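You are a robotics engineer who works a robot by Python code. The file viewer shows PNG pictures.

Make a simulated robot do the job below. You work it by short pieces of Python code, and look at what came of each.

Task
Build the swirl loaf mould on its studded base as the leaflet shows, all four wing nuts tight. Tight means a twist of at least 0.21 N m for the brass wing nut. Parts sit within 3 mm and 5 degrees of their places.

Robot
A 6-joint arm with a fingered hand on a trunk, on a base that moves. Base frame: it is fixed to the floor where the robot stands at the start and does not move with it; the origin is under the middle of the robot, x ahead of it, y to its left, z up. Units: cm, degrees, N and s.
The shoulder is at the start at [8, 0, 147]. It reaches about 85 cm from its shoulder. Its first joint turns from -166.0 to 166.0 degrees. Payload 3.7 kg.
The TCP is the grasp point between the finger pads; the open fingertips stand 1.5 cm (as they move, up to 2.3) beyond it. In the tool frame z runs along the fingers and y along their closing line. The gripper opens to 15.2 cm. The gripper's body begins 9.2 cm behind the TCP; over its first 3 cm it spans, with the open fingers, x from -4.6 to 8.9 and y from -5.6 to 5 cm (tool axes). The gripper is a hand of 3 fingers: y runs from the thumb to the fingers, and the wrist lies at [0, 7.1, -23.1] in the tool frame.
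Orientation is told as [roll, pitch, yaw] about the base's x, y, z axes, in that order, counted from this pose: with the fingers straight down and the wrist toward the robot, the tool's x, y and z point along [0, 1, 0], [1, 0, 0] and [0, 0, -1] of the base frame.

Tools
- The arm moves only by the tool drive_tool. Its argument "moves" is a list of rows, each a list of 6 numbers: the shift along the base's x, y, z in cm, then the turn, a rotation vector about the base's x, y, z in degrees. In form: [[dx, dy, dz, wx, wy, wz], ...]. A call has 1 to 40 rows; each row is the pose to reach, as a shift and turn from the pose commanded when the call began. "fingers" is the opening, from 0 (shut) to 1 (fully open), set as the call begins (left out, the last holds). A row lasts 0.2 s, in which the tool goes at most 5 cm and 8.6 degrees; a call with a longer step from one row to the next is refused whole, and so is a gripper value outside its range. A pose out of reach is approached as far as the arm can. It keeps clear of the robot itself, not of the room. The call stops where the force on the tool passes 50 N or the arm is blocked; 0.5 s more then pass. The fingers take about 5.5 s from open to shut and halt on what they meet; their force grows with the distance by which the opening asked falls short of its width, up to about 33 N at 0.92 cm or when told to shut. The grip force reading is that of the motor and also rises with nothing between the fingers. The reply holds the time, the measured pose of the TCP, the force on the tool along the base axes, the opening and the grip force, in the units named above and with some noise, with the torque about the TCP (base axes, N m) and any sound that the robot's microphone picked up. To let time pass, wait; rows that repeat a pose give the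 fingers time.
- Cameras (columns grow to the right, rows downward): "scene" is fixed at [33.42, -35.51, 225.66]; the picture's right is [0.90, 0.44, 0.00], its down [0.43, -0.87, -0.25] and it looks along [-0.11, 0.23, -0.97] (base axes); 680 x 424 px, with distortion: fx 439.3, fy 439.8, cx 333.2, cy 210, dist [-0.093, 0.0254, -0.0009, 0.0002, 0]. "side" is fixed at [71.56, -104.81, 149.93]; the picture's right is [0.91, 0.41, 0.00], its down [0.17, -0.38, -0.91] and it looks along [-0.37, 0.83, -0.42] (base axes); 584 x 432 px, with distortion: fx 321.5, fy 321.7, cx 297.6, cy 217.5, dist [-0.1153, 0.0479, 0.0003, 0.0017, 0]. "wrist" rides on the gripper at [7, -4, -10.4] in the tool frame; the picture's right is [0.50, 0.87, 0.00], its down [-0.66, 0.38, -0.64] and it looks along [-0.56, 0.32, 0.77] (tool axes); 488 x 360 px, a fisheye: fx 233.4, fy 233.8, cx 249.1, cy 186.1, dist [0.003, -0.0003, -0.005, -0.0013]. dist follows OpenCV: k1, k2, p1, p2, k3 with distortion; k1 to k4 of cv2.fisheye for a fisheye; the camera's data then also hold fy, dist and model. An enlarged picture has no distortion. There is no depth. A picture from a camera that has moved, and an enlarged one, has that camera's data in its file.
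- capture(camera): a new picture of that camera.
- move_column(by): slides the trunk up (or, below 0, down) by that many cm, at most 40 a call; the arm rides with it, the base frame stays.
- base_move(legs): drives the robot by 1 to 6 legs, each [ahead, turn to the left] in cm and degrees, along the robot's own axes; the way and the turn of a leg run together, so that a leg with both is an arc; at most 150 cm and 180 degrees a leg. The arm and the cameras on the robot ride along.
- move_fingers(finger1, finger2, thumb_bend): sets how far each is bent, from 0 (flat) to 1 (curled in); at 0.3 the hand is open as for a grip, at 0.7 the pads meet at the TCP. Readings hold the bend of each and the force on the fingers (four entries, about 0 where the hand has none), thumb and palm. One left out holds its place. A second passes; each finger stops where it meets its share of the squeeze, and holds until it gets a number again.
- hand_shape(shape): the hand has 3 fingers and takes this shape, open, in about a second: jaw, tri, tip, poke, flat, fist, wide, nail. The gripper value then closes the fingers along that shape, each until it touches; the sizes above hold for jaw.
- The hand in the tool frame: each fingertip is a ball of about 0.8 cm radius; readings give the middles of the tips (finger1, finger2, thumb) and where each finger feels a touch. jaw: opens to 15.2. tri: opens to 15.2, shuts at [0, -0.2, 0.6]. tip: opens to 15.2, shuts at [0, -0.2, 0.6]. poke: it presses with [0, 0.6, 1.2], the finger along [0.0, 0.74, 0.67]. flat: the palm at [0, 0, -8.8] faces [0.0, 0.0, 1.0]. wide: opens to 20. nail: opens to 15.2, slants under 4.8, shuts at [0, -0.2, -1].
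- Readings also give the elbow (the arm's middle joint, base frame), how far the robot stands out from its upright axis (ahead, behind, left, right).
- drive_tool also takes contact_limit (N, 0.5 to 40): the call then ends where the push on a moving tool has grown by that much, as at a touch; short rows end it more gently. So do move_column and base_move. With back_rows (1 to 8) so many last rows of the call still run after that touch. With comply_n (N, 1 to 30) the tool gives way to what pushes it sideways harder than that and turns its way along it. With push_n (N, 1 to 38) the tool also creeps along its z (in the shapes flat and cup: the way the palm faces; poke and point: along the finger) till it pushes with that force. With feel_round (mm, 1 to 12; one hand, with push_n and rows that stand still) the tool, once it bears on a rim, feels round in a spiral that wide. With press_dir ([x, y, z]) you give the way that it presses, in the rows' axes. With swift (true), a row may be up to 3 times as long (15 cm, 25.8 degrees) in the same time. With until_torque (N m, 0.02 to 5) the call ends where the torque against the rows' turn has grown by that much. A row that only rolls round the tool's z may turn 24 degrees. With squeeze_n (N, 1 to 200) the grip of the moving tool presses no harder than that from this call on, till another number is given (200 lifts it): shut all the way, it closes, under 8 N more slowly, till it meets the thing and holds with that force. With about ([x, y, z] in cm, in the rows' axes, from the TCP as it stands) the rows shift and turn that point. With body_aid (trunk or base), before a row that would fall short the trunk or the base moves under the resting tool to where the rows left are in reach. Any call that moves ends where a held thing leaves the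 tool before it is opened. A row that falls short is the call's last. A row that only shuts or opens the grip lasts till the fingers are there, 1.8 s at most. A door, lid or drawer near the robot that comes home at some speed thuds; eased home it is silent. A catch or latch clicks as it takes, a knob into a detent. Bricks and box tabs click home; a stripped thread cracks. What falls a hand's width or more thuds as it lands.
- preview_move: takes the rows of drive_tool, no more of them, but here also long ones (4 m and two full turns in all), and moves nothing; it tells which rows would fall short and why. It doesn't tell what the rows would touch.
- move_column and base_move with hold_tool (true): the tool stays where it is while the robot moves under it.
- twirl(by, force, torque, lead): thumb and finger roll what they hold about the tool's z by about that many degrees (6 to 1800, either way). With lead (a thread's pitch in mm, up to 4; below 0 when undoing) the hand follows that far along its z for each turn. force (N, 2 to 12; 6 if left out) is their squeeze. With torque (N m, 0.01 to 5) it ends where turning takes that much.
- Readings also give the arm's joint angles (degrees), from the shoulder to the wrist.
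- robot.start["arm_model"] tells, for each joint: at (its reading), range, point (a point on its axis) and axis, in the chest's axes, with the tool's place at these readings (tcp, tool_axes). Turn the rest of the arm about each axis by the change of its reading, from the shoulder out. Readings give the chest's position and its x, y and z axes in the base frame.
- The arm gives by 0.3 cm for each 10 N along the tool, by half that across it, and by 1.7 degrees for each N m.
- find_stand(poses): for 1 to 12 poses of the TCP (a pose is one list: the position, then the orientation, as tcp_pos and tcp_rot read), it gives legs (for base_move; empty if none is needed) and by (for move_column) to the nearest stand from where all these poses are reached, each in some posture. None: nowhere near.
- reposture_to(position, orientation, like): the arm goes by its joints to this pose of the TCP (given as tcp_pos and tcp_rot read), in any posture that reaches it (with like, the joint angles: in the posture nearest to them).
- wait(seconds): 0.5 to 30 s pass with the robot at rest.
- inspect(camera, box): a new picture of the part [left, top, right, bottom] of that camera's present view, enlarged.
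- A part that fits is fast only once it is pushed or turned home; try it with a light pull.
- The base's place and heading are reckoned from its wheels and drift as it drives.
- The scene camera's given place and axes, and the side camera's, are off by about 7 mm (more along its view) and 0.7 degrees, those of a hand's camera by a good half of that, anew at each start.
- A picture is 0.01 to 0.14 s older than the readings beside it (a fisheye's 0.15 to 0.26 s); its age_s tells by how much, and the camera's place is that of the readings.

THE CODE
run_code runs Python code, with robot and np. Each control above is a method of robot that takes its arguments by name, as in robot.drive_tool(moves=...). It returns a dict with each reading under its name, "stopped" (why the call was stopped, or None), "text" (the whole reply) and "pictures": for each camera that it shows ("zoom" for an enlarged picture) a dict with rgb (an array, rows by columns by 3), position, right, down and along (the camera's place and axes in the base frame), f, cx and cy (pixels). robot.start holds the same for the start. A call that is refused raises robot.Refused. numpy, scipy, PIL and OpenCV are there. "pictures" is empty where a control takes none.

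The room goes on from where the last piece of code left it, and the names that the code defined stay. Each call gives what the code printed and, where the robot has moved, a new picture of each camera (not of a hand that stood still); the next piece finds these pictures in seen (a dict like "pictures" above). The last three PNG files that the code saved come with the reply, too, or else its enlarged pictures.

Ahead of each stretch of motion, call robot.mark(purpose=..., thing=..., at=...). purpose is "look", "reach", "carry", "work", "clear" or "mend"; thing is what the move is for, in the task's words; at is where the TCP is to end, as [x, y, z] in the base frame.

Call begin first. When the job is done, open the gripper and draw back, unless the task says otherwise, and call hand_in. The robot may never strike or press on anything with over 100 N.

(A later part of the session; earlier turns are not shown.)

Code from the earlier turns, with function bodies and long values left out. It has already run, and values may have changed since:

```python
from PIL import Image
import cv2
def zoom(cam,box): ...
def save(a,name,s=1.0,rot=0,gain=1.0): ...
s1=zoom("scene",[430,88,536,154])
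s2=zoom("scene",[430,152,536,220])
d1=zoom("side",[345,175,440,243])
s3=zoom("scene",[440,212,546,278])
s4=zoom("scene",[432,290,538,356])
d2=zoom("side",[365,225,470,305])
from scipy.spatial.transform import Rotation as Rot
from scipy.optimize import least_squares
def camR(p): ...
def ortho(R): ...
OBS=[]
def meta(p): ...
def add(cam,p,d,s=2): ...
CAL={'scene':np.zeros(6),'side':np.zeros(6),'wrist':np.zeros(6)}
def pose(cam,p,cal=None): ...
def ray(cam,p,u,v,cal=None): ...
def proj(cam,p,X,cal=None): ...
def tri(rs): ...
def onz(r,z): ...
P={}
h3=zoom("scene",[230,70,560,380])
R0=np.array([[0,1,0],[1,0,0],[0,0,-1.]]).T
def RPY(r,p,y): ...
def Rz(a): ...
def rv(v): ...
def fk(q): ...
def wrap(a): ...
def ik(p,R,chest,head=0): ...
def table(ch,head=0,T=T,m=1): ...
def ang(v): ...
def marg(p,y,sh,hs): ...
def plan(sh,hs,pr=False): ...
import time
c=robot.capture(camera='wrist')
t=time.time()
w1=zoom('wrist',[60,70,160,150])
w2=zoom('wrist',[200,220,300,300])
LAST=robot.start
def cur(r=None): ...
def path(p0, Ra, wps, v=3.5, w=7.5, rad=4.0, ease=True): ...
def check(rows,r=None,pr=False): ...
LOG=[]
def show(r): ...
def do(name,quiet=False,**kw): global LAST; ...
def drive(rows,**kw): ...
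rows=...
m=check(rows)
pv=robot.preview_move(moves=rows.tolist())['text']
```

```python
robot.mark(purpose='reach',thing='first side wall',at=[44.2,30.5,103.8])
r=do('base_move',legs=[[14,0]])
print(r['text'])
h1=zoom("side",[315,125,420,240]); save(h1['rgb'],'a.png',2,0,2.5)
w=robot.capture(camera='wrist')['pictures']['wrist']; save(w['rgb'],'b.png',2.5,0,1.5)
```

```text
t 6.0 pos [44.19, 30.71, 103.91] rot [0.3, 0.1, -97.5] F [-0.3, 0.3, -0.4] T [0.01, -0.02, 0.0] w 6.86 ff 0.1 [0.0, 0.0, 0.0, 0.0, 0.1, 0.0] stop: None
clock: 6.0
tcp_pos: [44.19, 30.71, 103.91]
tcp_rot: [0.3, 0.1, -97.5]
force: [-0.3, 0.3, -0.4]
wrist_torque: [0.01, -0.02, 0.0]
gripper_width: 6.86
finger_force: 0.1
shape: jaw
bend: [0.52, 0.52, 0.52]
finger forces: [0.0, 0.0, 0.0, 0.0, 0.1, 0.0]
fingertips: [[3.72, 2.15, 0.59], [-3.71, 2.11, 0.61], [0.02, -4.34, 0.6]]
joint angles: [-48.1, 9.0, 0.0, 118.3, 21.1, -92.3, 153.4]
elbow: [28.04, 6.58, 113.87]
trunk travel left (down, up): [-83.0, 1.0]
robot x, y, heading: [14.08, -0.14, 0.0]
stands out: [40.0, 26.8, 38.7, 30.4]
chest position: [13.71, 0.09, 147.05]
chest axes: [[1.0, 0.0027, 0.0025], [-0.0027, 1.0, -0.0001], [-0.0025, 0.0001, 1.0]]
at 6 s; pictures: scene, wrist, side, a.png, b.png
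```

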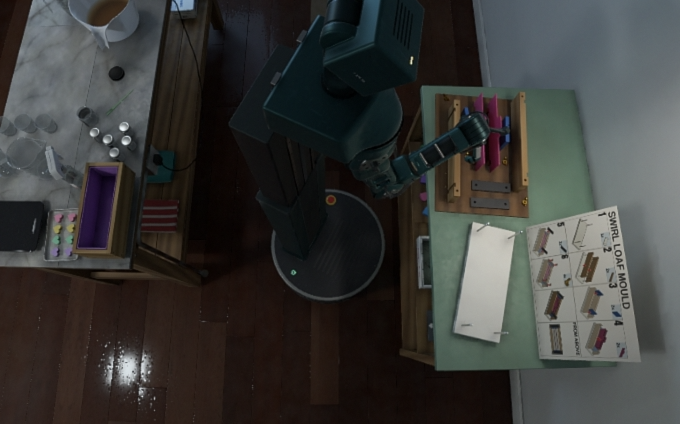

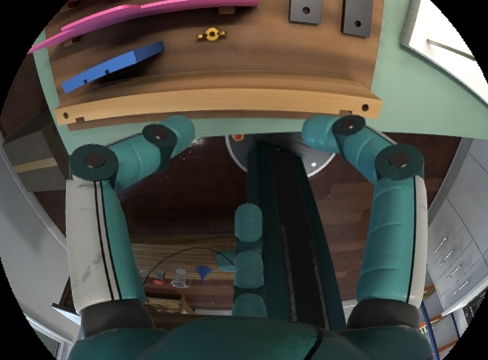

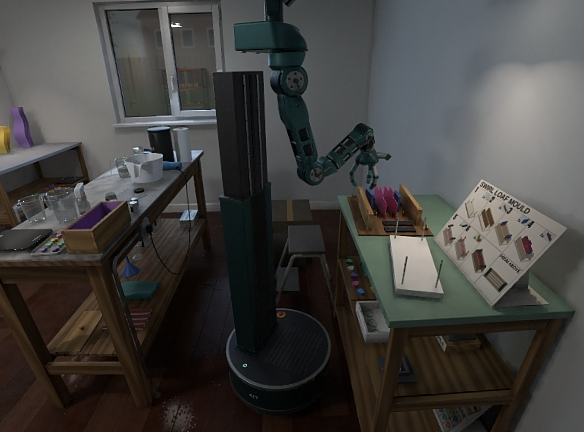

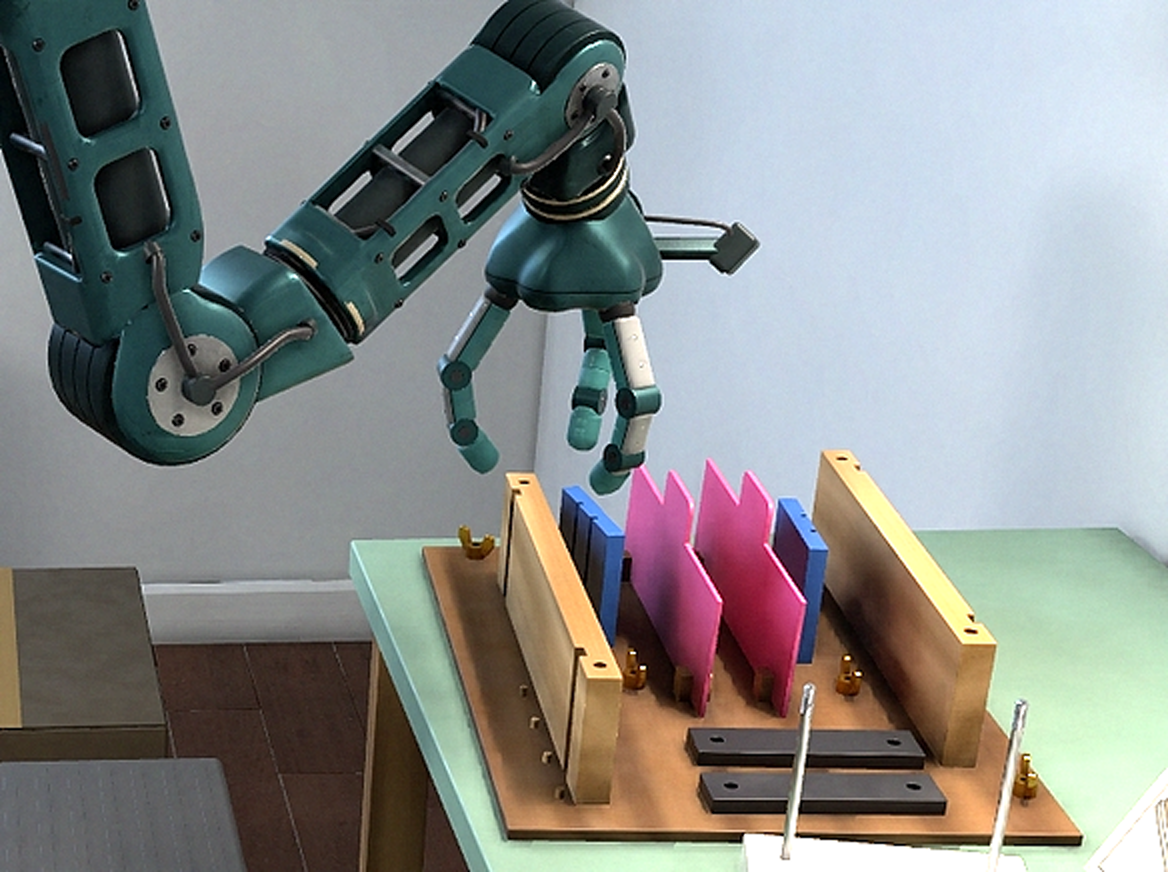

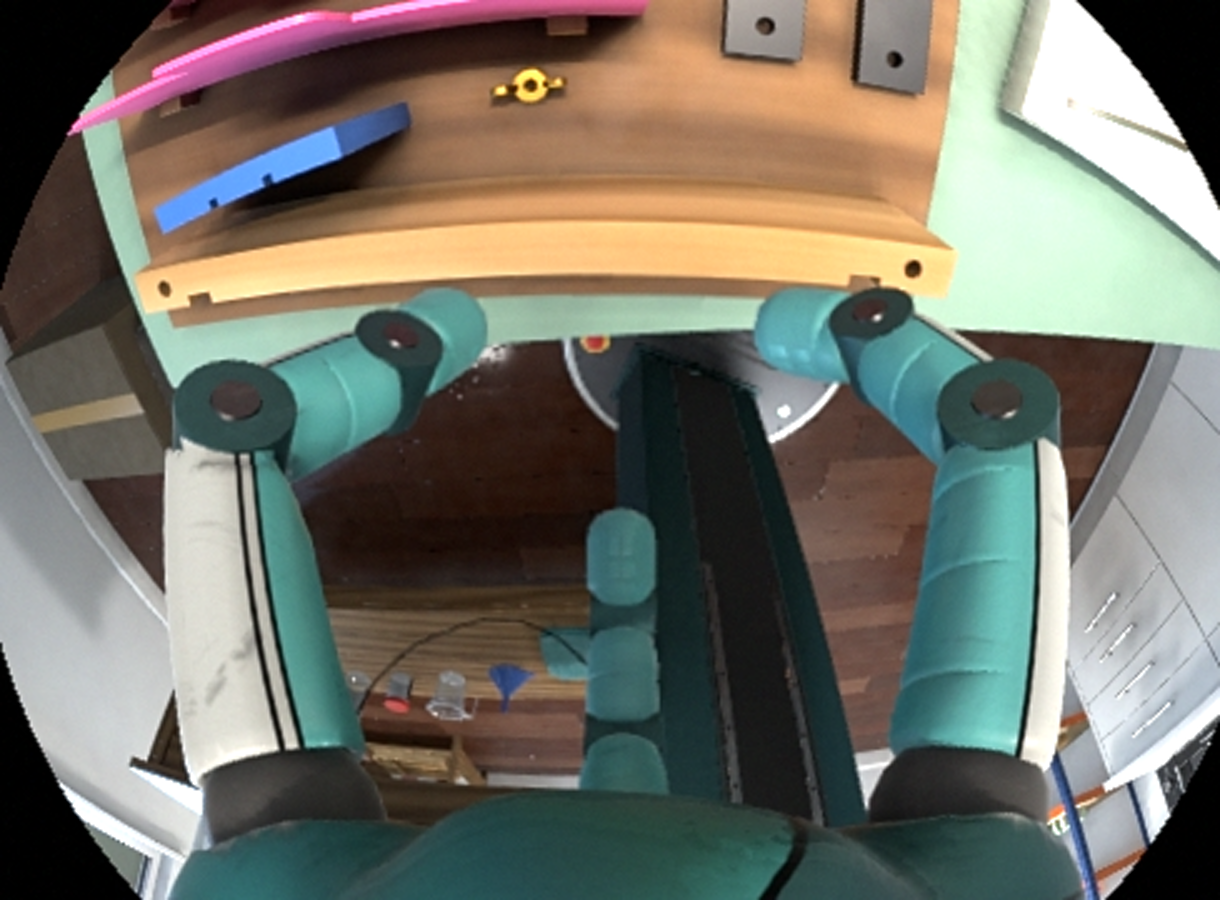

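```python
w0=robot.start['pictures']['wrist']; p0_,Ra_=cur(robot.start)
CAMT=np.array([7.07,-4.08,-10.4]); 
print(Ra_.T@(w0['position']-p0_)); print((Ra_.T@camR(w0)).round(4).tolist())
p0_,Ra_=cur(); print(Ra_.T@(w['position']-p0_)); print((Ra_.T@camR(w)).round(4).tolist())
print(w['position'],seen['wrist']['position'])
def toolray(p,r,u,v):
    o,d=ray('wrist',p,u,v); a,R=cur(r); return R.T@(o-a),R.T@d
for p,r_,uvs in ((w0,robot.start,[(82,158),(97,108)]),(w,LAST,[(94,160),(160,132)])):
    for uv in uvs:
        o,d=toolray(p,r_,*uv); print(o+d*(0.85-o[0])/d[0])
def pz(cam,p,u,v,z,s=2): return onz(ray(cam,p,(u+.5)/s-.5,(v+.5)/s-.5),z)
def loc(X,c,yaw): return Rz(-yaw)@(np.array(X)-c)
cB=(pz('scene',s1,1180,111,97.1)+pz('scene',s2,1208,350,97.1))/2
print('groove',[loc(pz('scene',s1,*uv,97.1),cB,21.3) for uv in [(1199,154),(1200,197),(1218,198)]],[loc(pz('scene',s2,*uv,97.1),cB,21.3) for uv in [(1225,261),(1227,309)]])
cE=np.mean([pz('scene',s1,*uv,97.05) for uv in [(957,366),(1001,370),(1002,683),(958,680)]],0)
print('slots',[loc(pz('scene',s1,*uv,97.05),cE,20.5) for uv in [(986,470),(986,485),(986,564),(986,579),(1002,683),(957,366)]])
cV=(P['v2f']+P['v2n'])/2;nV=Rz(22.3)[:,0]
for uv in [(893,360),(902,580),(856,385),(862,632)]:
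    o,d=ray('scene',s1,uv[0]/2,uv[1]/2); print('tab',loc(o+d*((cV-o)@nV)/(d@nV),cV,22.3))
print(tri([ray('scene',s1,862/2,632/2),ray('side',d1,577/2,286/2)])[0],cV)
print(tri([ray('scene',s2,763/2,263/2),ray('side',d1,604/2,563/2)])[0])
print(tri([ray('scene',s1,893/2,364/2),ray('side',d1,548/2,169/2)])[0])
def wtiles(boxes):
    return [zoom('wrist',b) for b in boxes]
W1=wtiles([[x,y,x+100,y+70] for y in (0,65) for x in (40,130,220,310)]+[[385,0,465,80]])
print([(t['f'],t['rgb'].shape) for t in W1])
WT1=wtiles([[150,100,215,165],[290,100,355,165],[218,190,283,255]])
save(np.hstack([t['rgb'] for t in WT1]),'a.png',1,0,1.5)
```

```text
[  7.06  -3.81 -10.44]
[[0.5003, -0.6634, -0.5566], [0.8658, 0.3824, 0.3227], [-0.0013, -0.6433, 0.7657]]
[  6.86  -4.13 -10.5 ]
[[0.498, -0.6637, -0.5581], [0.8672, 0.3797, 0.3222], [-0.0019, -0.6443, 0.7646]]
[ 51.47  33.9  114.45] [ 51.47  33.9  114.45]
[ 0.85 -7.21 -4.48]
[ 0.85 -8.58 -1.11]
[ 0.85 -6.99 -4.57]
[ 0.85 -5.41 -1.19]
groove [array([ 0.56, 13.48,  0.  ]), array([ 0.55, 12.22,  0.  ]), array([ 1.02, 12.23,  0.  ])] [array([  0.4 , -12.28,   0.  ]), array([  0.41, -13.57,   0.  ])]
slots [array([0.18, 1.54, 0.  ]), array([0.17, 1.11, 0.  ]), array([ 0.16, -1.13,  0.  ]), array([ 0.16, -1.55,  0.  ]), array([ 0.56, -4.42,  0.  ]), array([-0.56,  4.44,  0.  ])]
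tab [-0.    2.77  3.3 ]
tab [-0.   -3.36  3.38]
tab [-0.    3.34  0.78]
tab [-0.   -3.55  0.63]
[55.54 39.81 96.73] [54.24 42.76 96.79]
[58.82 30.87 89.36]
[53.18 45.65 99.3 ]
[(307.2, (488, 488, 3)), (738.0, (488, 488, 3)), (857.6, (488, 488, 3)), (557.6, (488, 488, 3)), (507.1, (488, 488, 3)), (902.7, (488, 488, 3)), (1007.9, (488, 488, 3)), (736.8, (488, 488, 3)), (307.8, (488, 488, 3))]
at 6 s; pictures: a.png
```

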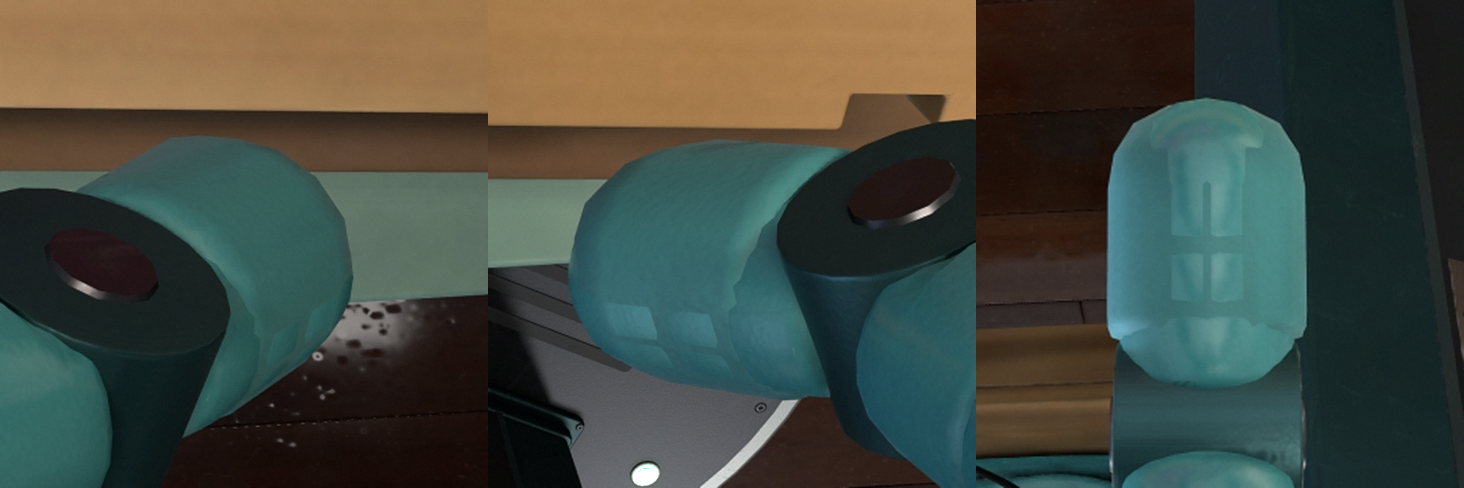

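```python
src=r'''
from scipy.ndimage import map_coordinates, gaussian_filter
def prism(poly,z0,z1,skip=()):
    # CCW polygon; edges as (a,b,n1,n2)
    E=[];n=len(poly);poly=np.array(poly,float)
    N=[np.r_[(poly[(i+1)%n]-poly[i])[::-1]*[1,-1],0] for i in range(n)]
    for i in range(n):
        a,b=poly[i],poly[(i+1)%n]
        E.append(('L',np.r_[a,z1],np.r_[b,z1],N[i],np.array([0,0,1.])))
        if 'bot' not in skip: E.append(('L',np.r_[a,z0],np.r_[b,z0],N[i],np.array([0,0,-1.])))
        if np.cross(N[i-1],N[i])[2]>0 and 'vert' not in skip: E.append(('L',np.r_[a,z0],np.r_[a,z1],N[i-1],N[i]))
    return E
def model(kind,d):
    if kind=='wall':
        L,T,H,hy,hr,g0,g1,gd=d;t=T/2;l=L/2
        E=prism([(-t,-l),(t,-l),(t,-g1),(t-gd,-g1),(t-gd,-g0),(t,-g0),(t,g0),(t-gd,g0),(t-gd,g1),(t,g1),(t,l),(-t,l)],-H,0)
        E+=[('C',np.array([0,s*hy,0]),hr) for s in (-1,1)]
        B=[([-t,-l,-H],[t-gd,l,0]),([-t,-g0,-H],[t,g0,0]),([-t,g1,-H],[t,l,0]),([-t,-l,-H],[t,-g1,0])]
    if kind=='end':
        L,T,H,g0,g1,gd=d;t=T/2;l=L/2
        E=prism([(-t,-l),(t,-l),(t,-g1),(t-gd,-g1),(t-gd,-g0),(t,-g0),(t,g0),(t-gd,g0),(t-gd,g1),(t,g1),(t,l),(-t,l)],-H,0)
        B=[([-t,-l,-H],[t-gd,l,0]),([-t,-g0,-H],[t,g0,0]),([-t,g1,-H],[t,l,0]),([-t,-l,-H],[t,-g1,0])]
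    if kind=='div':
        L,T,H,tl,th=d;t=T/2;l=L/2
        E=prism([(-t,-l),(t,-l),(t,l),(-t,l)],-H,0)
        E=[e for e in E if not(e[1][2]==0 and e[2][2]==0 and abs(e[1][1]-e[2][1])>1)]
        for s in (-1,1):
            for k in (-1,1): E.append(('L',np.array([s*t,k*(tl+.1),0]),np.array([s*t,k*l,0]),np.array([s,0,0.]),np.array([0,0,1.])))
            E.append(('L',np.array([s*t,-tl+1,th]),np.array([s*t,tl-1,th]),np.array([s,0,0.]),np.array([0,0,1.])))
        B=[([-t,-l,-H],[t,l,0]),([-t,-tl,-1],[t,tl,th])]
    if kind=='strap':
        L,W,H,hy,hr=d;t=W/2;l=L/2
        E=prism([(-l,-t),(l,-t),(l,t),(-l,t)],-H,0,skip=STRAPSKIP)+[('C',np.array([s*hy,0,0]),hr) for s in (-1,1)]
        B=[([-l,-t,-H],[l,t,0])]
    if kind=='base':
        W,L,H,sx,sy,sh,sr,tr=d;t=W/2;l=L/2
        E=prism([(-t,-l),(t,-l),(t,l),(-t,l)],-H,0,skip=('bot','vert'));B=[([-t,-l,-H],[t,l,0])]
        for a in (-1,1):
            for b in (-1,1):
                E.append(('Y',np.array([a*sx,b*sy,.4]),np.array([a*sx,b*sy,sh-1.9]),sr))
                E.append(('C',np.array([a*sx,b*sy,sh]),tr))
                B.append(([a*sx-.19,b*sy-.19,0],[a*sx+.19,b*sy+.19,sh-.1]))
    if kind=='nut': return nutmodel(d)
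    return E,B
STRAPSKIP=('bot',)
def opose(v): return np.array(v[:3]),Rot.from_rotvec(np.radians([v[4],v[5],0])).as_matrix()@Rz(v[3])
def epoints(e,t,oc):
    # local points and tangents; oc camera in the local frame
    if e[0]=='L': d=e[2]-e[1]; return e[1]+np.outer(t,d),np.tile(d/np.linalg.norm(d),(len(t),1))
    if e[0]=='C':
        a=2*np.pi*t; return e[1]+e[2]*np.c_[np.cos(a),np.sin(a),0*a],np.c_[-np.sin(a),np.cos(a),0*a]
    if e[0]=='Y':
        d=e[2]-e[1];n=np.cross(d,oc-e[1]);n/=np.linalg.norm(n)
        return e[1]+np.outer(np.abs(t),d)+np.outer(np.sign(t),n)*e[3],np.tile(d/np.linalg.norm(d),(len(t),1))
def vpose(V,X):
    p=V['pic'];R=V['R'];c=X['cam_'+V['cam']]
    o=np.array(p['position'])+R@c[:3];R=R@rv(c[3:])
    if V.get('shot'):
        s=X[V['shot']];o=o+s[:3];R=rv(s[3:])@R
    return o,R
def vproj(V,oR,Pw):
    q=(Pw-oR[0])@oR[1];p=V['pic'];return q[:,:2]/np.maximum(q[:,2:],1e-3)*p['f']+[p['cx'],p['cy']]
def fcaps(r):
    a,R=cur(r);C=[]
    for tp in r['fingertips']:
        tp=np.array(tp);rr=np.hypot(*tp[:2]);u=np.r_[tp[:2]/rr,0];z=np.array([0,0,1.])
        j=[u*4-z*9.2,u*np.interp(rr,[.8,2.3,4.3,8.4],[5.4,6.3,7,7.2])-z*4.4,u*np.interp(rr,[.8,4.3,8.4],[2.4,5.4,8.6])+z*(tp[2]-1.6),tp]
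        C+=[(a+R@j[i],a+R@j[i+1],[1.5,1.35,1.1][i]) for i in range(3)]
    wv=a+R@[0,7.1,-23.1]
    arm=[(a+R@[0,0,-12.5],a+R@[0,0,-13],5.6),(a+R@[0,0,-14],wv,4.5),(wv,np.array(r['elbow']),6),(a+R@[4,-2.3,-11],a+R@[8,-4.6,-11],2)]
    return C,arm
def hidden(V,X,o,Pw):
    h=np.zeros(len(Pw),bool)
    for nm in V['objs']+V.get('occ',[]):
        c,R=opose(X[nm]);_,B=model(KIND[nm],X['d_'+KIND[nm]]);ol=R.T@(o-c);D=(Pw-o)@R;D[np.abs(D)<1e-9]=1e-9
        for lo,hi in B:
            t1=(np.array(lo)+.012-ol)/D;t2=(np.array(hi)-.012-ol)/D
            tn=np.minimum(t1,t2).max(1);tf=np.maximum(t1,t2).min(1);h|=(tn<tf)&(tn<1)&(tf>0)
    if V.get('rob'):
        C,arm=fcaps(V['rob'])
        for a,b,rad in C+(arm if V['cam']!='wrist' else []):
            D=Pw-o;Ln=np.linalg.norm(D,axis=1);D=D/Ln[:,None]
            for s in np.linspace(0,1,int(np.linalg.norm(b-a)/rad*3)+2):
                c=a+(b-a)*s-o;t=np.clip(D@c,0,Ln);h|=np.linalg.norm(D*t[:,None]-c,axis=1)<rad
    return h
def mkview(cam,pic,objs,shot=None,rob=None,occ=(),w=1):
    im=pic['rgb'].astype(np.float32);im=gaussian_filter(im,(.6,.6,0))
    if rob: rob={k:v for k,v in rob.items() if k!='pictures'}
    return dict(cam=cam,pic=pic,R=ortho(camR(pic)),im=im,objs=list(objs),occ=list(occ),shot=shot,rob=rob,M=[],w=w)
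def match(V,X,rng_cm,thr=2.5):
    oR=vpose(V,X);o=oR[0];Hh,Ww=V['im'].shape[:2];V['M']=[];f=V['pic']['f']
    for nm in V['objs']:
        c,R=opose(X[nm]);E,_=model(KIND[nm],X['d_'+KIND[nm]]);oc=R.T@(o-c);I=[];TT=[];PP=[];TG=[]
        for i,e in enumerate(E):
            if e[0]=='L':
                v=oc-(e[1]+e[2])/2
                if v@e[3]<=0 and v@e[4]<=0: continue
                n=int(np.clip(np.linalg.norm(e[2]-e[1])/.25,2,50));t=(np.arange(n)+1)/(n+1)
            elif e[0]=='C':
                if oc[2]<e[1][2]: continue
                t=np.arange(20)/20
            else:
                n=int(np.clip(np.linalg.norm(e[2]-e[1])/.2,4,40));t=(np.arange(n)+.5)/n;t=np.r_[t,-t]
            a,b=epoints(e,t,oc);I+=[i]*len(t);TT.append(t);PP.append(a);TG.append(b)
        I=np.array(I);TT=np.concatenate(TT);Pw=np.vstack(PP)@R.T+c;Tg=np.vstack(TG)@R.T
        uv=vproj(V,oR,Pw);ok=(uv[:,0]>4)&(uv[:,0]<Ww-5)&(uv[:,1]>4)&(uv[:,1]<Hh-5)&((Pw-o)@oR[1][:,2]>1)
        if not ok.any(): continue
        ok[ok]=~hidden(V,X,o,Pw[ok])
        if not ok.any(): continue
        I,TT,Pw,Tg,uv=I[ok],TT[ok],Pw[ok],Tg[ok],uv[ok]
        tg=vproj(V,oR,Pw+Tg*.01)-uv;tg/=np.linalg.norm(tg,axis=1)[:,None]+1e-12;nr=tg[:,::-1]*[1,-1]
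        sd=np.cross(Pw-o,Tg);sd/=np.linalg.norm(sd,axis=1)[:,None]+1e-12
        ppc=np.abs(((vproj(V,oR,Pw+sd*.01)-uv)*nr).sum(1))*100
        rg=np.clip(ppc*rng_cm,1.5,60);K=int(rg.max()*2)+3;s=np.arange(-K,K+1)*.5
        G=uv[:,None,None,:]+nr[:,None,None,:]*s[None,:,None,None]+tg[:,None,None,:]*np.array([-1,0,1.])[None,None,:,None]
        pr=np.stack([map_coordinates(V['im'][...,k],[G[...,1],G[...,0]],order=1,mode='nearest').mean(2) for k in range(3)],-1)
        g=np.linalg.norm(pr[:,2:]-pr[:,:-2],axis=2);ss=s[1:-1]
        pk=np.zeros_like(g,bool);pk[:,1:-1]=(g[:,1:-1]>=g[:,2:])&(g[:,1:-1]>g[:,:-2])
        sc=np.where(pk&(g>thr)&(np.abs(ss)[None]<=rg[:,None]),np.sqrt(g)*np.exp(-.5*(ss[None]/rg[:,None]/.8)**2),0)
        j=np.clip(sc.argmax(1),1,len(ss)-2);ar=np.arange(len(j));ok=sc.max(1)>0
        a,b,c_=g[ar,j-1],g[ar,j],g[ar,j+1];off=ss[j]+.25*(a-c_)/np.minimum(a-2*b+c_,-1e-6)
        sig=np.hypot(.35,ppc*.012)*np.sqrt(1+(8/np.maximum(b,1))**2)/V['w']
        if ok.any(): V['M'].append(dict(nm=nm,I=I[ok],t=TT[ok],uv=(uv+nr*off[:,None])[ok],n=nr[ok],sig=sig[ok],ppc=ppc[ok],grp=[(i,TT[ok][I[ok]==i]) for i in np.unique(I[ok])]))
def mres(V,m,X,cache):
    oR=vpose(V,X);c,R=opose(X[m['nm']]);k=KIND[m['nm']]
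    if k not in cache: cache[k]=model(k,X['d_'+k])[0]
    oc=R.T@(oR[0]-c);Pl=np.vstack([epoints(cache[k][i],t,oc)[0] for i,t in m['grp']])
    return ((vproj(V,oR,Pl@R.T+c)-m['uv'])*m['n']).sum(1)/m['sig']
def solve(VS,X,free,extra=None,it=4,down=3.):
    # free: name -> indices
    idx=[(k,i) for k,ii in free.items() for i in ii]
    blocks=[(V,m,{m['nm'],'d_'+KIND[m['nm']],'cam_'+V['cam'],V.get('shot')}) for V in VS for m in V['M']]
    blocks=[b for b in blocks if b[2]&set(free)]
    for _ in range(it):
        ca={};r0=[mres(V,m,X,ca) for V,m,_ in blocks];e0=np.array(extra(X)) if extra else np.zeros(0)
        st=np.r_[0,np.cumsum([len(x) for x in r0])].astype(int);J=np.zeros((st[-1]+len(e0),len(idx)))
        for j,(k,i) in enumerate(idx):
            X[k][i]+=1e-4;c2={} if k.startswith('d_') else ca
            for b,(V,m,dep) in enumerate(blocks):
                if k in dep: J[st[b]:st[b+1],j]=(mres(V,m,X,c2)-r0[b])/1e-4
            if extra: J[st[-1]:,j]=(np.array(extra(X))-e0)/1e-4
            X[k][i]-=1e-4
        r=np.concatenate(r0+[np.zeros(0)]);wt=np.r_[1/(1+(r/1.5)**2)/down**2,np.ones(len(e0))];r=np.r_[r,e0]
        A=J.T@(J*wt[:,None])+np.eye(len(idx))*.05;dx=-np.linalg.solve(A,J.T@(wt*r))
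        for (k,i),d in zip(idx,dx): X[k][i]+=d
    sd=np.sqrt(np.diag(np.linalg.inv(A)));out={}
    for (k,i),s in zip(idx,sd): out.setdefault(k,[]).append(s)
    return out
def fit(VS,X,free,extra=None,rngs=(.3,.15,.08),pr=True):
    for rg in rngs:
        for V in VS: match(V,X,rg)
        sd=solve(VS,X,free,extra,it=3)
    if pr:
        for k in free: print(k,np.round(X[k],3).tolist(),'+-',np.round(sd[k],3).tolist())
        print([(V['cam'][:2],sum(len(m['t']) for m in V['M']),round(float(np.median(np.abs(np.concatenate([mres(V,m,X,{}) for m in V['M']])))),2)) for V in VS if V['M']])
    return sd
def overlay(V,X,s=2,gain=1.5,objs=None,dots=True,hide=True):
    im=cv2.resize(np.clip(V['pic']['rgb']*float(gain),0,255).astype(np.uint8),None,fx=s,fy=s,interpolation=cv2.INTER_CUBIC);oR=vpose(V,X)
    for nm in objs or V['objs']:
        c,R=opose(X[nm]);E,_=model(KIND[nm],X['d_'+KIND[nm]]);oc=R.T@(oR[0]-c);PP=[]
        for e in E:
            n=24 if e[0]=='C' else int(np.linalg.norm(e[2]-e[1])/.12)+3;t=np.linspace(1e-3,1,n)
            PP.append(epoints(e,np.r_[t,-t] if e[0]=='Y' else t,oc)[0])
        Pw=np.vstack(PP)@R.T+c
        if hide: Pw=Pw[~hidden(V,X,oR[0],Pw)]
        for u,v in (vproj(V,oR,Pw)+.5)*s-.5:
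            if 0<=u<im.shape[1]-1 and 0<=v<im.shape[0]-1: cv2.circle(im,(int(u*16),int(v*16)),12,(0,255,0),-1,cv2.LINE_AA,4)
    return im
'''
exec(src)
KIND=dict(A='wall',B='wall',E1='end',E2='end',V1='div',V2='div',P1='strap',P2='strap',base='base')
X={k:np.array(v,float) for k,v in dict(cam_scene=[0]*6,cam_side=[0]*6,cam_wrist=[0]*6,sh1=[0]*6,
 d_wall=[32.8,1.9,7.6,14.75,.38,12.25,13.52,.5],d_end=[8.87,1.13,7.6,1.12,1.55,.4],d_div=[25.2,.3,7.4,3.3,2.6],d_strap=[12.7,3.3,1.0,5.03,.39],d_base=[13.85,34.8,2.2,5.04,14.85,9.75,.275,.2],
 A=[44.6,30.88,96.83,201.8,0,0],B=[63.0,43.6,97.05,21.3,0,0],E1=[44.46,41.07,96.9,211.1,0,0],E2=[57.1,43.82,97.05,20.5,0,0],V1=[49.75,41,96.74,22.4,0,0],V2=[54.25,42.75,96.8,22.4,0,0],
 P1=[60.57,26.27,90.17,20.75,0,0],P2=[62.28,20.78,90.13,22.1,0,0],base=[70.04,-3.23,90.72,12.6,0,0]).items()}
# coarse point adjustment first
w=robot.capture(camera='wrist')['pictures']['wrist']
OBS=[o for o in OBS if o[1]!='wrist']
add('wrist',w,dict(Af=(164,288),An=(912,268),n2=(530,85),p1l=(765,26),p2l=(894,59),e1a=(163,234),e1b=(155,207),e1c=(334,126),e1d=(342,157),Ac=(956,249),Ad=(946,296),Aa=(144,312),Ab=(135,273)),2.5)
names=[n for n in sorted({o[0] for o in OBS}) if sum(o[0]==n for o in OBS)>1]
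P['n2']=pz('scene',s2,469,69,90.2)
CT=np.array([6.93,-4,-10.4]); CR=ortho(np.array([[.5,.866,0],[-.663,.383,-.643],[-.557,.321,.766]]).T)
def tcp_of(p): R=ortho(camR(p))@CR.T; return np.array(p['position'])-R@CT,R
TIPOBS=[(meta(WT1[0]),LAST['fingertips'][2],[(200,136),(260,146),(305,175),(340,222),(352,268),(338,312)]),
        (meta(WT1[1]),LAST['fingertips'][0],[(u-488,v) for u,v in [(660,146),(612,172),(580,215),(570,265),(580,318),(615,360),(665,381)]]),
        (meta(WT1[2]),LAST['fingertips'][1],[(u-976,v) for u,v in [(1108,195),(1114,153),(1137,119),(1170,103),(1207,97),(1245,103),(1278,120),(1299,153),(1305,195)]])]
def tipres(c,rad):
    out=[]
    for p,tp,uvs in TIPOBS:
        o=CT+CR@c[:3];R=CR@rv(c[3:])
        for u,v in uvs:
            d=R@[(u-p['cx'])/p['f'],(v-p['cy'])/p['f'],1];d/=np.linalg.norm(d);out.append(np.linalg.norm(np.cross(np.array(tp)-o,d))-rad)
    return np.array(out)
s=least_squares(lambda x:np.r_[tipres(x[:6],x[6])/.02,x[:3]/.3,x[3:6]/.4,(x[6]-.8)/.05],np.r_[np.zeros(6),.8]);print(s.x,tipres(s.x[:6],s.x[6]))
def f(x):
    cal=dict(scene=x[:6],side=x[6:12],wrist=x[12:18]);Q=dict(zip(names,x[19:].reshape(-1,3)));r=[]
    for n,cam,p,u,v in OBS:
        if n in Q: r+=list((proj(cam,p,Q[n],cal)-[u,v])/.7)
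    for g in (['Af','An','Bf','Bn','Aa','Ba','Ac','Bc'],['S1','S2','S3','S4'],['t0','t1','t2'],['p1l','p1r','p2l','p2r']):
        z=np.array([Q[n][2] for n in g]);r+=list((z-z.mean())/.03)
    D=lambda a,b:np.linalg.norm(Q[a]-Q[b])
    r+=[(D('Af','An')-D('S1','S3'))/.03,(D('Bf','Bn')-D('S2','S4'))/.03]
    return np.r_[r,x[:12]/.8,x[12:18]/.4,tipres(x[12:18],x[18])/.02,(x[18]-.8)/.05]
s=least_squares(f,np.r_[np.zeros(18),.8,np.concatenate([P[n] for n in names])],loss='soft_l1',max_nfev=12)
print(s.x[:19],s.cost);Q=dict(zip(names,s.x[19:].reshape(-1,3)))
for n in ['Af','An','Bf','Bn','S1','S2','S3','S4','F1','t1','Ae']: print(n,Q[n])
```

```text
[ 0.04  0.18  0.45 -0.18 -0.09  0.4   0.94] [ 0.01 -0.01 -0.02  0.    0.03 -0.01  0.01  0.01  0.01 -0.02 -0.01 -0.    0.01 -0.01  0.02  0.03 -0.02 -0.03 -0.01  0.03  0.01 -0.01]
[-0.02 -0.    0.   -0.01 -0.04 -0.05  0.02 -0.01 -0.    0.01  0.06  0.01  0.04  0.24  0.07 -0.07  0.02  0.01  0.91] 1023.7883246190503
Af [39.13 44.57 96.94]
An [50.09 17.2  96.75]
Bf [57.7  57.23 97.2 ]
Bn [68.33 29.95 96.93]
S1 [ 61.83  10.33 100.48]
S2 [ 71.69  12.44 100.59]
S3 [ 68.42 -18.71 100.37]
S4 [ 78.31 -16.56 100.46]
F1 [61.81 10.09 90.78]
t1 [47.18 10.84 88.93]
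Ae [51.64 15.79 89.14]
at 6 s; pictures: none, as the robot has not moved
```

```python
def gn(f,x,n=5):
    x=x.copy()
    for _ in range(n):
        r=f(x);J=np.array([(f(x+1e-4*e)-r)/1e-4 for e in np.eye(len(x))]).T;x-=np.linalg.lstsq(J,r,rcond=None)[0]
    return x
t=time.time();xs=gn(f,s.x,3);print(time.time()-t,xs[:19],(f(xs)**2).sum());Q=dict(zip(names,xs[19:].reshape(-1,3)))
for n in ['Af','An','Bf','Bn','S1','S2','S3','S4','F1','F4','t1','Ae']: print(n,Q[n])
cal=dict(scene=xs[:6],side=xs[6:12],wrist=xs[12:18])
print([(n,cam,(proj(cam,p,Q[n],cal)-[u,v]).round(1).tolist()) for n,cam,p,u,v in OBS if n in Q and np.linalg.norm(proj(cam,p,Q[n],cal)-[u,v])>1.2])
```

```text
1.795574426651001 [-1.94 -0.99 -0.08  0.81  0.63 -0.16 -0.85 -0.41  0.76 -0.16  0.33  0.44  0.    0.19  0.45 -0.14  0.05  0.4   0.94] 63.505126182156
Af [37.91 49.53 94.72]
An [49.06 21.   94.72]
Bf [57.17 63.01 94.71]
Bn [67.94 34.33 94.71]
S1 [61.1  13.83 98.6 ]
S2 [71.27 16.06 98.6 ]
S3 [ 67.65 -16.08  98.6 ]
S4 [ 77.82 -13.86  98.59]
F1 [61.08 13.77 88.51]
F4 [ 77.8  -13.86  88.41]
t1 [46.05 14.54 86.69]
Ae [50.66 19.67 86.87]
[]
at 6 s; pictures: none, as the robot has not moved
```

```python
h0=zoom("side",[270,190,370,285]); hs=zoom('scene',[425,100,531,166])
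a,R=tcp_of(w); print(a,Rot.from_matrix(R@R0.T).as_euler('xyz',degrees=True))
tips1=[a+R@t for t in LAST['fingertips']]; a0,Ra0=tcp_of(w0); tips0=[a0+Ra0@t for t in robot.start['fingertips']]
for c_ in (None,cal):
    print('side now',[(proj('side',h1,t,c_)*2).round(0) for t in tips1],'want (605,477),(482,456),(583,434)')
    print('side 0',[(proj('side',h0,t,c_)*2).round(0) for t in tips0],'want (684,578),(573,748),(367,598)')
    print('scene 0',[(proj('scene',h3,t,c_)*2).round(0) for t in tips0],'want ?,(630,515),(565,416)')
    print('scene now',[(proj('scene',hs,t,c_)*2).round(0) for t in tips1])
save(hs['rgb'],'a.png',2,0,2)
```

```text
[ 44.12  30.84 104.02] [  0.27  -0.06 -97.63]
side now [array([611., 481.]), array([491., 460.]), array([589., 441.])] want (605,477),(482,456),(583,434)
side 0 [array([693., 580.]), array([582., 746.]), array([380., 599.])] want (684,578),(573,748),(367,598)
scene 0 [array([680., 391.]), array([633., 492.]), array([569., 399.])] want ?,(630,515),(565,416)
scene now [array([543., 629.]), array([276., 471.]), array([540., 346.])]
side now [array([612., 476.]), array([491., 456.]), array([589., 435.])] want (605,477),(482,456),(583,434)
side 0 [array([698., 580.]), array([590., 749.]), array([384., 601.])] want (684,578),(573,748),(367,598)
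scene 0 [array([682., 416.]), array([635., 516.]), array([571., 423.])] want ?,(630,515),(565,416)
scene now [array([554., 756.]), array([289., 598.]), array([550., 475.])]
at 6 s; pictures: a.png
```

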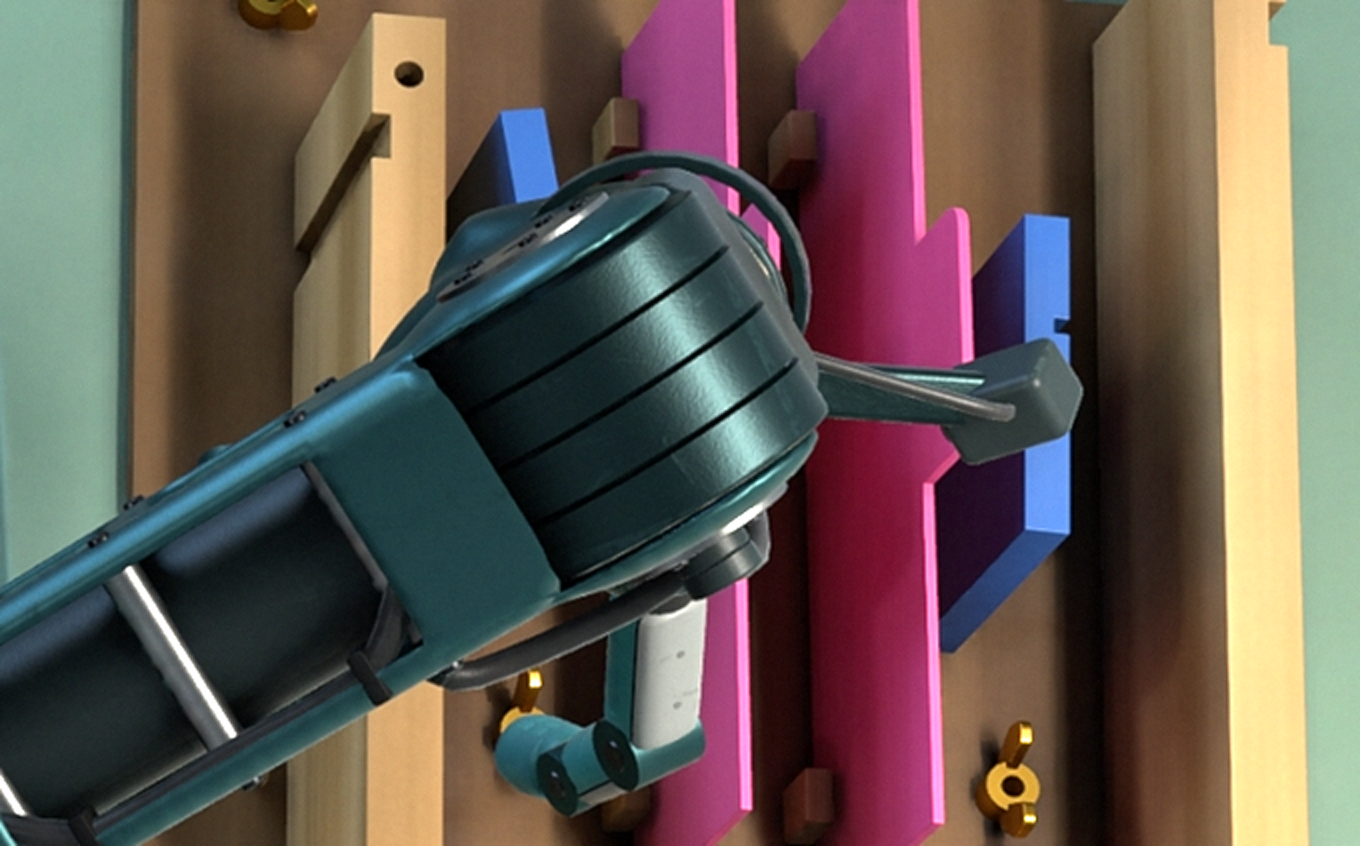

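```python
FIX=[('side',meta(h1),t,uv,.1) for t,uv in zip(tips1,[(605,477),(482,456),(583,434)])]+[('side',meta(h0),t,uv,.5) for t,uv in zip(tips0,[(684,578),(573,748),(367,598)])]+\
    [('scene',meta(h3),tips0[1],(630,515),.5),('scene',meta(h3),tips0[2],(565,416),.5),('scene',meta(hs),tips1[0],(536,755),.1)]
def fixres(cal):
    r=[]
    for cam,p,t,uv,sg in FIX:
        r+=list((proj(cam,p,t,cal)-((np.array(uv)+.5)/2-.5))/p['f']*((t-p['position'])@p['along'])/sg)
    return np.array(r)
f2=lambda x:np.r_[f(x),fixres(dict(scene=x[:6],side=x[6:12]))]
xs=gn(f2,xs,3);print(xs[:19],(f2(xs)**2).sum());Q=dict(zip(names,xs[19:].reshape(-1,3)));cal=dict(scene=xs[:6],side=xs[6:12],wrist=xs[12:18]);print(fixres(cal))
for k in cal: X['cam_'+k]=cal[k].copy()
mid=lambda *n:np.mean([Q[k] for k in n],0);D=lambda a,b:np.linalg.norm(Q[a]-Q[b])
X['A'][:4]=*mid('Af','An'),ang(Q['Af']-Q['An'])+90; X['B'][:4]=*mid('Bf','Bn'),ang(Q['Bf']-Q['Bn'])-90
X['E1'][:4]=*mid('e1a','e1b','e1c','e1d'),ang(mid('e1a','e1b')-mid('e1c','e1d'))+90; X['E2'][:4]=*mid('e2a','e2b','e2c','e2d'),ang(mid('e2a','e2b')-mid('e2c','e2d'))-90
for k in '12':
    X['V'+k][:4]=*mid(f'v{k}f',f'v{k}n'),ang(Q[f'v{k}f']-Q[f'v{k}n'])-90; X['P'+k][:4]=*mid(f'p{k}l',f'p{k}r'),ang(Q[f'p{k}r']-Q[f'p{k}l'])
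X['base'][:4]=*mid('S1','S2','S3','S4')[:2],mid('c1','c2','c3','c4')[2],ang(mid('S1','S2')-mid('S3','S4'))-90
k=D('Af','An')/29.5;print(k,D('S1','S2'),D('p1l','p1r'),D('v1f','v1n'))
for n in ['d_wall','d_end','d_div','d_strap','d_base']: X[n]*=k
X['d_base'][[0,1,3,4,5]]=D('c1','c2'),D('c1','c3'),D('S1','S2')/2,D('S1','S3')/2,Q['S1'][2]-X['base'][2];X['d_div'][0]=D('v1f','v1n')
ALL=list(KIND)
VS0=[mkview('scene',p,ALL) for p in (s1,s2,s3,s4)]+[mkview('side',p,ALL) for p in (d1,d2)]+[mkview('wrist',p,ALL,'sh1',LAST) for p in W1]
X['tiprad']=np.array([.94])
def shots(X): return np.concatenate([np.r_[X[k][:3]/.06,X[k][3:]/.1] for k in X if k.startswith('sh')])
def extra0(X):
    cal=dict(scene=X['cam_scene'],side=X['cam_side'])
    zt=X['A'][2]-X['d_wall'][2]
    return np.r_[X['cam_scene']/.8,X['cam_side']/.8,X['cam_wrist']/.4,tipres(X['cam_wrist'],X['tiprad'][0])/.03,(X['tiprad']-.9)/.1,fixres(cal),shots(X),
      (X['A'][2]-X['B'][2])/.01,(X['E1'][2]-X['E2'][2])/.01,(X['V1'][2]-X['V2'][2])/.01,(X['P1'][2]-X['P2'][2])/.01,
      (X['E1'][2]-X['d_end'][2]-zt)/.01,(X['V1'][2]-X['d_div'][2]-zt)/.01,(X['P1'][2]-X['d_strap'][2]-zt)/.01,
      (X['d_wall'][3]-X['d_base'][4])/.003,(X['d_strap'][3]-X['d_base'][3])/.003]
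FREE0={**{k:range(6) for k in ['cam_scene','cam_side','cam_wrist','sh1']},'tiprad':[0],**{k:range(len(X[k])) for k in X if k.startswith('d_')},**{k:range(4) for k in ALL}}
t=time.time();sd_=fit(VS0,X,FREE0,extra0,rngs=(.2,.12,.08));print(time.time()-t)
```

```text
[-1.2  -0.92  0.47  0.82  0.53 -0.32  0.08 -0.45  1.44 -0.12  0.13  0.4  -0.06  0.31  0.39  0.33  0.31  0.5   0.93] 117.85378346340265
[ 1.93  0.61  3.03  0.73  1.81  1.81  0.57  0.66  0.56  0.61  0.66  0.76  0.6   0.5   0.67  1.97  1.92 -0.03]
1.0320655701443746 10.343333227432355 10.332179280829623 26.13199244526038
cam_scene [-1.403, -1.033, 0.666, 0.767, 0.659, -0.293] +- [0.187, 0.147, 0.373, 0.035, 0.048, 0.124]
cam_side [-0.174, -0.34, 1.456, -0.118, 0.258, 0.294] +- [0.308, 0.086, 0.403, 0.021, 0.116, 0.06]
cam_wrist [-0.015, 0.126, 0.391, -0.413, 0.136, 0.304] +- [0.029, 0.027, 0.046, 0.096, 0.113, 0.098]
sh1 [0.289, 0.029, -0.046, 0.009, -0.1, 0.149] +- [0.042, 0.055, 0.049, 0.095, 0.09, 0.092]
tiprad [0.93] +- [0.009]
d_wall [33.947, 1.956, 7.903, 15.21, 0.381, 12.654, 13.982, 0.486] +- [0.1, 0.007, 0.027, 0.044, 0.006, 0.039, 0.043, 0.011]
d_end [9.188, 1.182, 7.915, 1.169, 1.611, 0.401] +- [0.032, 0.006, 0.03, 0.014, 0.014, 0.015]
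d_div [26.22, 0.284, 7.737, 4.695, 2.851] +- [0.084, 0.004, 0.031, 4.458, 0.015]
d_strap [13.095, 3.345, 0.946, 5.175, 0.411] +- [0.04, 0.013, 0.019, 0.015, 0.005]
d_base [14.253, 35.693, 2.271, 5.175, 15.211, 10.146, 0.271, 0.197] +- [0.043, 0.104, 4.472, 0.015, 0.044, 0.033, 0.003, 0.006]
A [43.816, 35.182, 94.904, 201.502, 0.0, 0.0] +- [0.043, 0.06, 0.06, 0.127]
B [62.72, 48.55, 94.906, 20.696, 0.0, 0.0] +- [0.073, 0.092, 0.061, 0.129]
E1 [43.699, 45.756, 94.915, 210.822, 0.0, 0.0] +- [0.054, 0.077, 0.061, 0.138]
E2 [56.662, 48.729, 94.915, 20.032, 0.0, 0.0] +- [0.064, 0.088, 0.062, 0.164]
V1 [49.045, 45.817, 94.737, 22.014, 0.0, 0.0] +- [0.054, 0.079, 0.062, 0.128]
V2 [53.613, 47.779, 94.736, 22.028, 0.0, 0.0] +- [0.06, 0.087, 0.063, 0.13]
P1 [60.177, 30.649, 87.946, 21.287, 0.0, 0.0] +- [0.056, 0.065, 0.074, 0.15]
P2 [61.899, 24.943, 87.952, 22.685, 0.0, 0.0] +- [0.061, 0.066, 0.074, 0.143]
base [69.679, 0.241, 88.596, 12.463, 0.0, 0.0] +- [0.102, 0.108, 0.074, 0.128]
[('sc', 1259, 0.31), ('sc', 933, 0.5), ('sc', 291, 0.27), ('sc', 287, 0.39), ('si', 2344, 0.36), ('si', 716, 0.49), ('wr', 374, 0.38), ('wr', 180, 0.3), ('wr', 125, 0.97), ('wr', 163, 0.7), ('wr', 240, 0.26), ('wr', 86, 0.41), ('wr', 38, 0.64), ('wr', 100, 0.32), ('wr', 316, 0.55)]
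4.15814471244812
at 6 s; pictures: none, as the robot has not moved
```

```python
Image.fromarray(overlay(VS0[4],X,2,1.8)).save('a.png')
cb,Rb=opose(X['base']);yb=X['base'][3]
bp=lambda x,y:list((cb+Rb@[x,y,0])[:2])
TK=dict(A=(list(X['A'][:2]),21.5,bp(5.2,0),-9,93.5,105.7,95),
 B=(list(X['B'][:2]),20.7,bp(-5.2,0),-8.2,93.5,105.7,95),
 E1=(list(X['E1'][:2]),30.8,bp(0,-13.3),-108.4,93.5,104,95),
 E2=(list(X['E2'][:2]),20,bp(0,13.3),-97.6,93.5,104,95),
 V1=(list(X['V1'][:2]),22,bp(1.4,0),-9.5,97,106.5,98.5),
 V2=(list(X['V2'][:2]),22,bp(-1.4,0),-9.5,97,106.5,98.5),
 P1=(list(X['P1'][:2]),111.3,bp(0,15.2),-9,88.5,101,98),
 P2=(list(X['P2'][:2]),112.7,bp(0,-15.2),-10,88.5,101,98))
for k in CAL: CAL[k]=X['cam_'+k]
T=dict(n1=pz('scene',s1,206,144,88),n2=pz('scene',s2,469,69,88),n3=pz('scene',s2,950,124,88),n4=pz('scene',s2,1200,623,88),S1=bp(-5.2,15.2)+[100],S2=bp(5.2,15.2)+[100],S3=bp(-5.2,-15.2)+[100],S4=bp(5.2,-15.2)+[100])
print(T)
for sh in ([22,0],[21,4],[19,6.3]):
  for hs in ([148],[148,144,140,136,132,128]):
    print(sh,hs); plan(sh,hs,True)
    for n in T:
        s_=''
        for y in range(-180,180,10):
            m=marg(T[n],y,sh,hs); s_+=('|' if y%90==0 else '')+('.' if m[0]<0 else 'P' if m[1]>0 else 'N')
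        if n[0]=='n' or len(hs)==1: print(n,s_)
```

```text
{'n1': array([34.06, 54.46, 88.  ]), 'n2': array([48.89, 36.68, 88.  ]), 'n3': array([61.4, 41.1, 88. ]), 'n4': array([72.41, 30.55, 88.  ]), 'S1': [np.float64(61.321081771930146), np.float64(13.960223529856147), 100], 'S2': [np.float64(71.47602025038275), np.float64(16.20459972355516), 100], 'S3': [np.float64(67.88156603043494), np.float64(-15.723442791774517), 100], 'S4': [np.float64(78.03650450888755), np.float64(-13.479066598075505), 100]}
[22, 0] [148]
A [(141, -4), (-98, 10)]
B []
E1 [(-149, 20), (-29, 5)]
E2 []
V1 [(-98, 12)]
V2 [(-98, 9)]
P1 [(171, 21), (-128, 7), (-68, 4)]
P2 [(-127, 16)]
n1 |.........|.........|.........|.........
n2 |NNNNN.PPP|PPPPPPP..|.........|.....NNNN
n3 |.........|.........|.........|.........
n4 |.........|.........|.........|.........
S1 |NN.PPPPPP|PPP......|.........|..NNNNNNN
S2 |NN.PPPPPP|PPPP.....|.........|.NNNNNNNN
S3 |PPPPPPPPP|PP.......|....NNNNN|NNNNNNN.P
S4 |PPPPP....|.........|.........|..NNNNNN.
[22, 0] [148, 144, 140, 136, 132, 128]
A [(141, -4), (-98, 15)]
B [(-99, 6)]
E1 [(150, -3), (-149, 24), (-29, 14)]
E2 [(-160, 2)]
V1 [(142, 10), (-98, 12)]
V2 [(142, 6), (-98, 9)]
P1 [(111, 6), (171, 31), (-128, 7), (-68, 12)]
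P2 [(112, 8), (-127, 16), (-67, -1)]
n1 |NNNNNNNN.|PPPPPPPPP|.........|.......NN
n2 |NNNNN.PPP|PPPPPPPPP|P........|..NNNNNNN
n3 |NNNNN.PPP|PPPPP....|.........|.....NNNN
n4 |NNN.PPPPP|PP.......|.........|.....NNNN
[21, 4] [148]
A [(141, -5), (-98, -5)]
B []
E1 [(-149, 10), (-29, 8)]
E2 [(-160, -1)]
V1 [(142, 7), (-98, 12)]
V2 [(-98, 8)]
P1 [(171, 26), (-128, 12), (-68, 9)]
P2 [(112, 7), (-127, 12)]
n1 |....NNNNP|PPPP.....|.........|.........
n2 |NNNNN.PPP|PPPPPPPPP|.........|..NNNNNNN
n3 |.........|.........|.........|.........
n4 |.........|.........|.........|.........
S1 |N..PPPPPP|PPP......|.........|.NNNNNNNN
S2 |N..PPPPPP|PPPP.....|.........|NNNNNNNNN
S3 |PPPPPPPPP|P........|....NNNNN|NNNNNNN.P
S4 |PPP......|.........|.........|....NNN.P
[21, 4] [148, 144, 140, 136, 132, 128]
A [(141, -5), (-98, 19)]
B [(-99, 4)]
E1 [(150, -4), (-149, 25), (-29, 8)]
E2 [(-160, 5), (-40, 10)]
V1 [(142, 7), (-98, 12)]
V2 [(142, 12), (-98, 8)]
P1 [(111, 7), (171, 26), (-128, 12), (-68, 9)]
P2 [(112, 8), (-127, 21)]
n1 |NNNNNNNNP|PPPPPPPPP|PP.......|.....NNNN
n2 |NNNNN.PPP|PPPPPPPPP|PPPPPNNNN|NNNNNNNNN
n3 |NNNN.PPPP|PPPPPPP..|.........|...NNNNNN
n4 |NNN.PPPPP|PPP......|.........|....NNNNN
[19, 6.3] [148]
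A [(141, -3)]
B []
E1 [(-89, -6)]
E2 [(-160, 6)]
V1 [(142, 7), (-98, 14)]
V2 [(-98, 9)]
P1 [(171, 23), (-128, 16), (-68, 5)]
P2 []
n1 |..NNNNN.P|PPPPP....|.........|.........
n2 |NNNNN.PPP|PPPPPPPPP|.........|.NNNNNNNN
n3 |.........|.........|.........|.........
n4 |.........|.........|.........|.........
S1 |N.PPPPPPP|PPP......|.........|NNNNNNNNN
S2 |N.PPPPPPP|PP.......|.........|.NNNNNNNN
S3 |PPPPPPPP.|.........|.......NN|NNNNNN..P
S4 |.........|.........|.........|.........
[19, 6.3] [148, 144, 140, 136, 132, 128]
A [(141, -3), (-98, 17)]
B [(-99, 5)]
E1 [(-149, 21), (-89, -6), (-29, 5)]
E2 [(-160, 8), (-40, 9)]
V1 [(142, 7), (-98, 14)]
V2 [(142, 15), (-98, 9)]
P1 [(111, 9), (171, 23), (-128, 16), (-68, 10)]
P2 [(112, 11), (-127, 22)]
n1 |NNNNNNN.P|PPPPPPPPP|PP.......|....NNNNN
n2 |NNNNN.PPP|PPPPPPPPP|PP......N|NNNNNNNNN
n3 |NNNN.PPPP|PPPPPP...|.........|..NNNNNNN
n4 |NN.PPPPPP|PP.......|.........|....NNNNN
at 6 s; pictures: a.png
```

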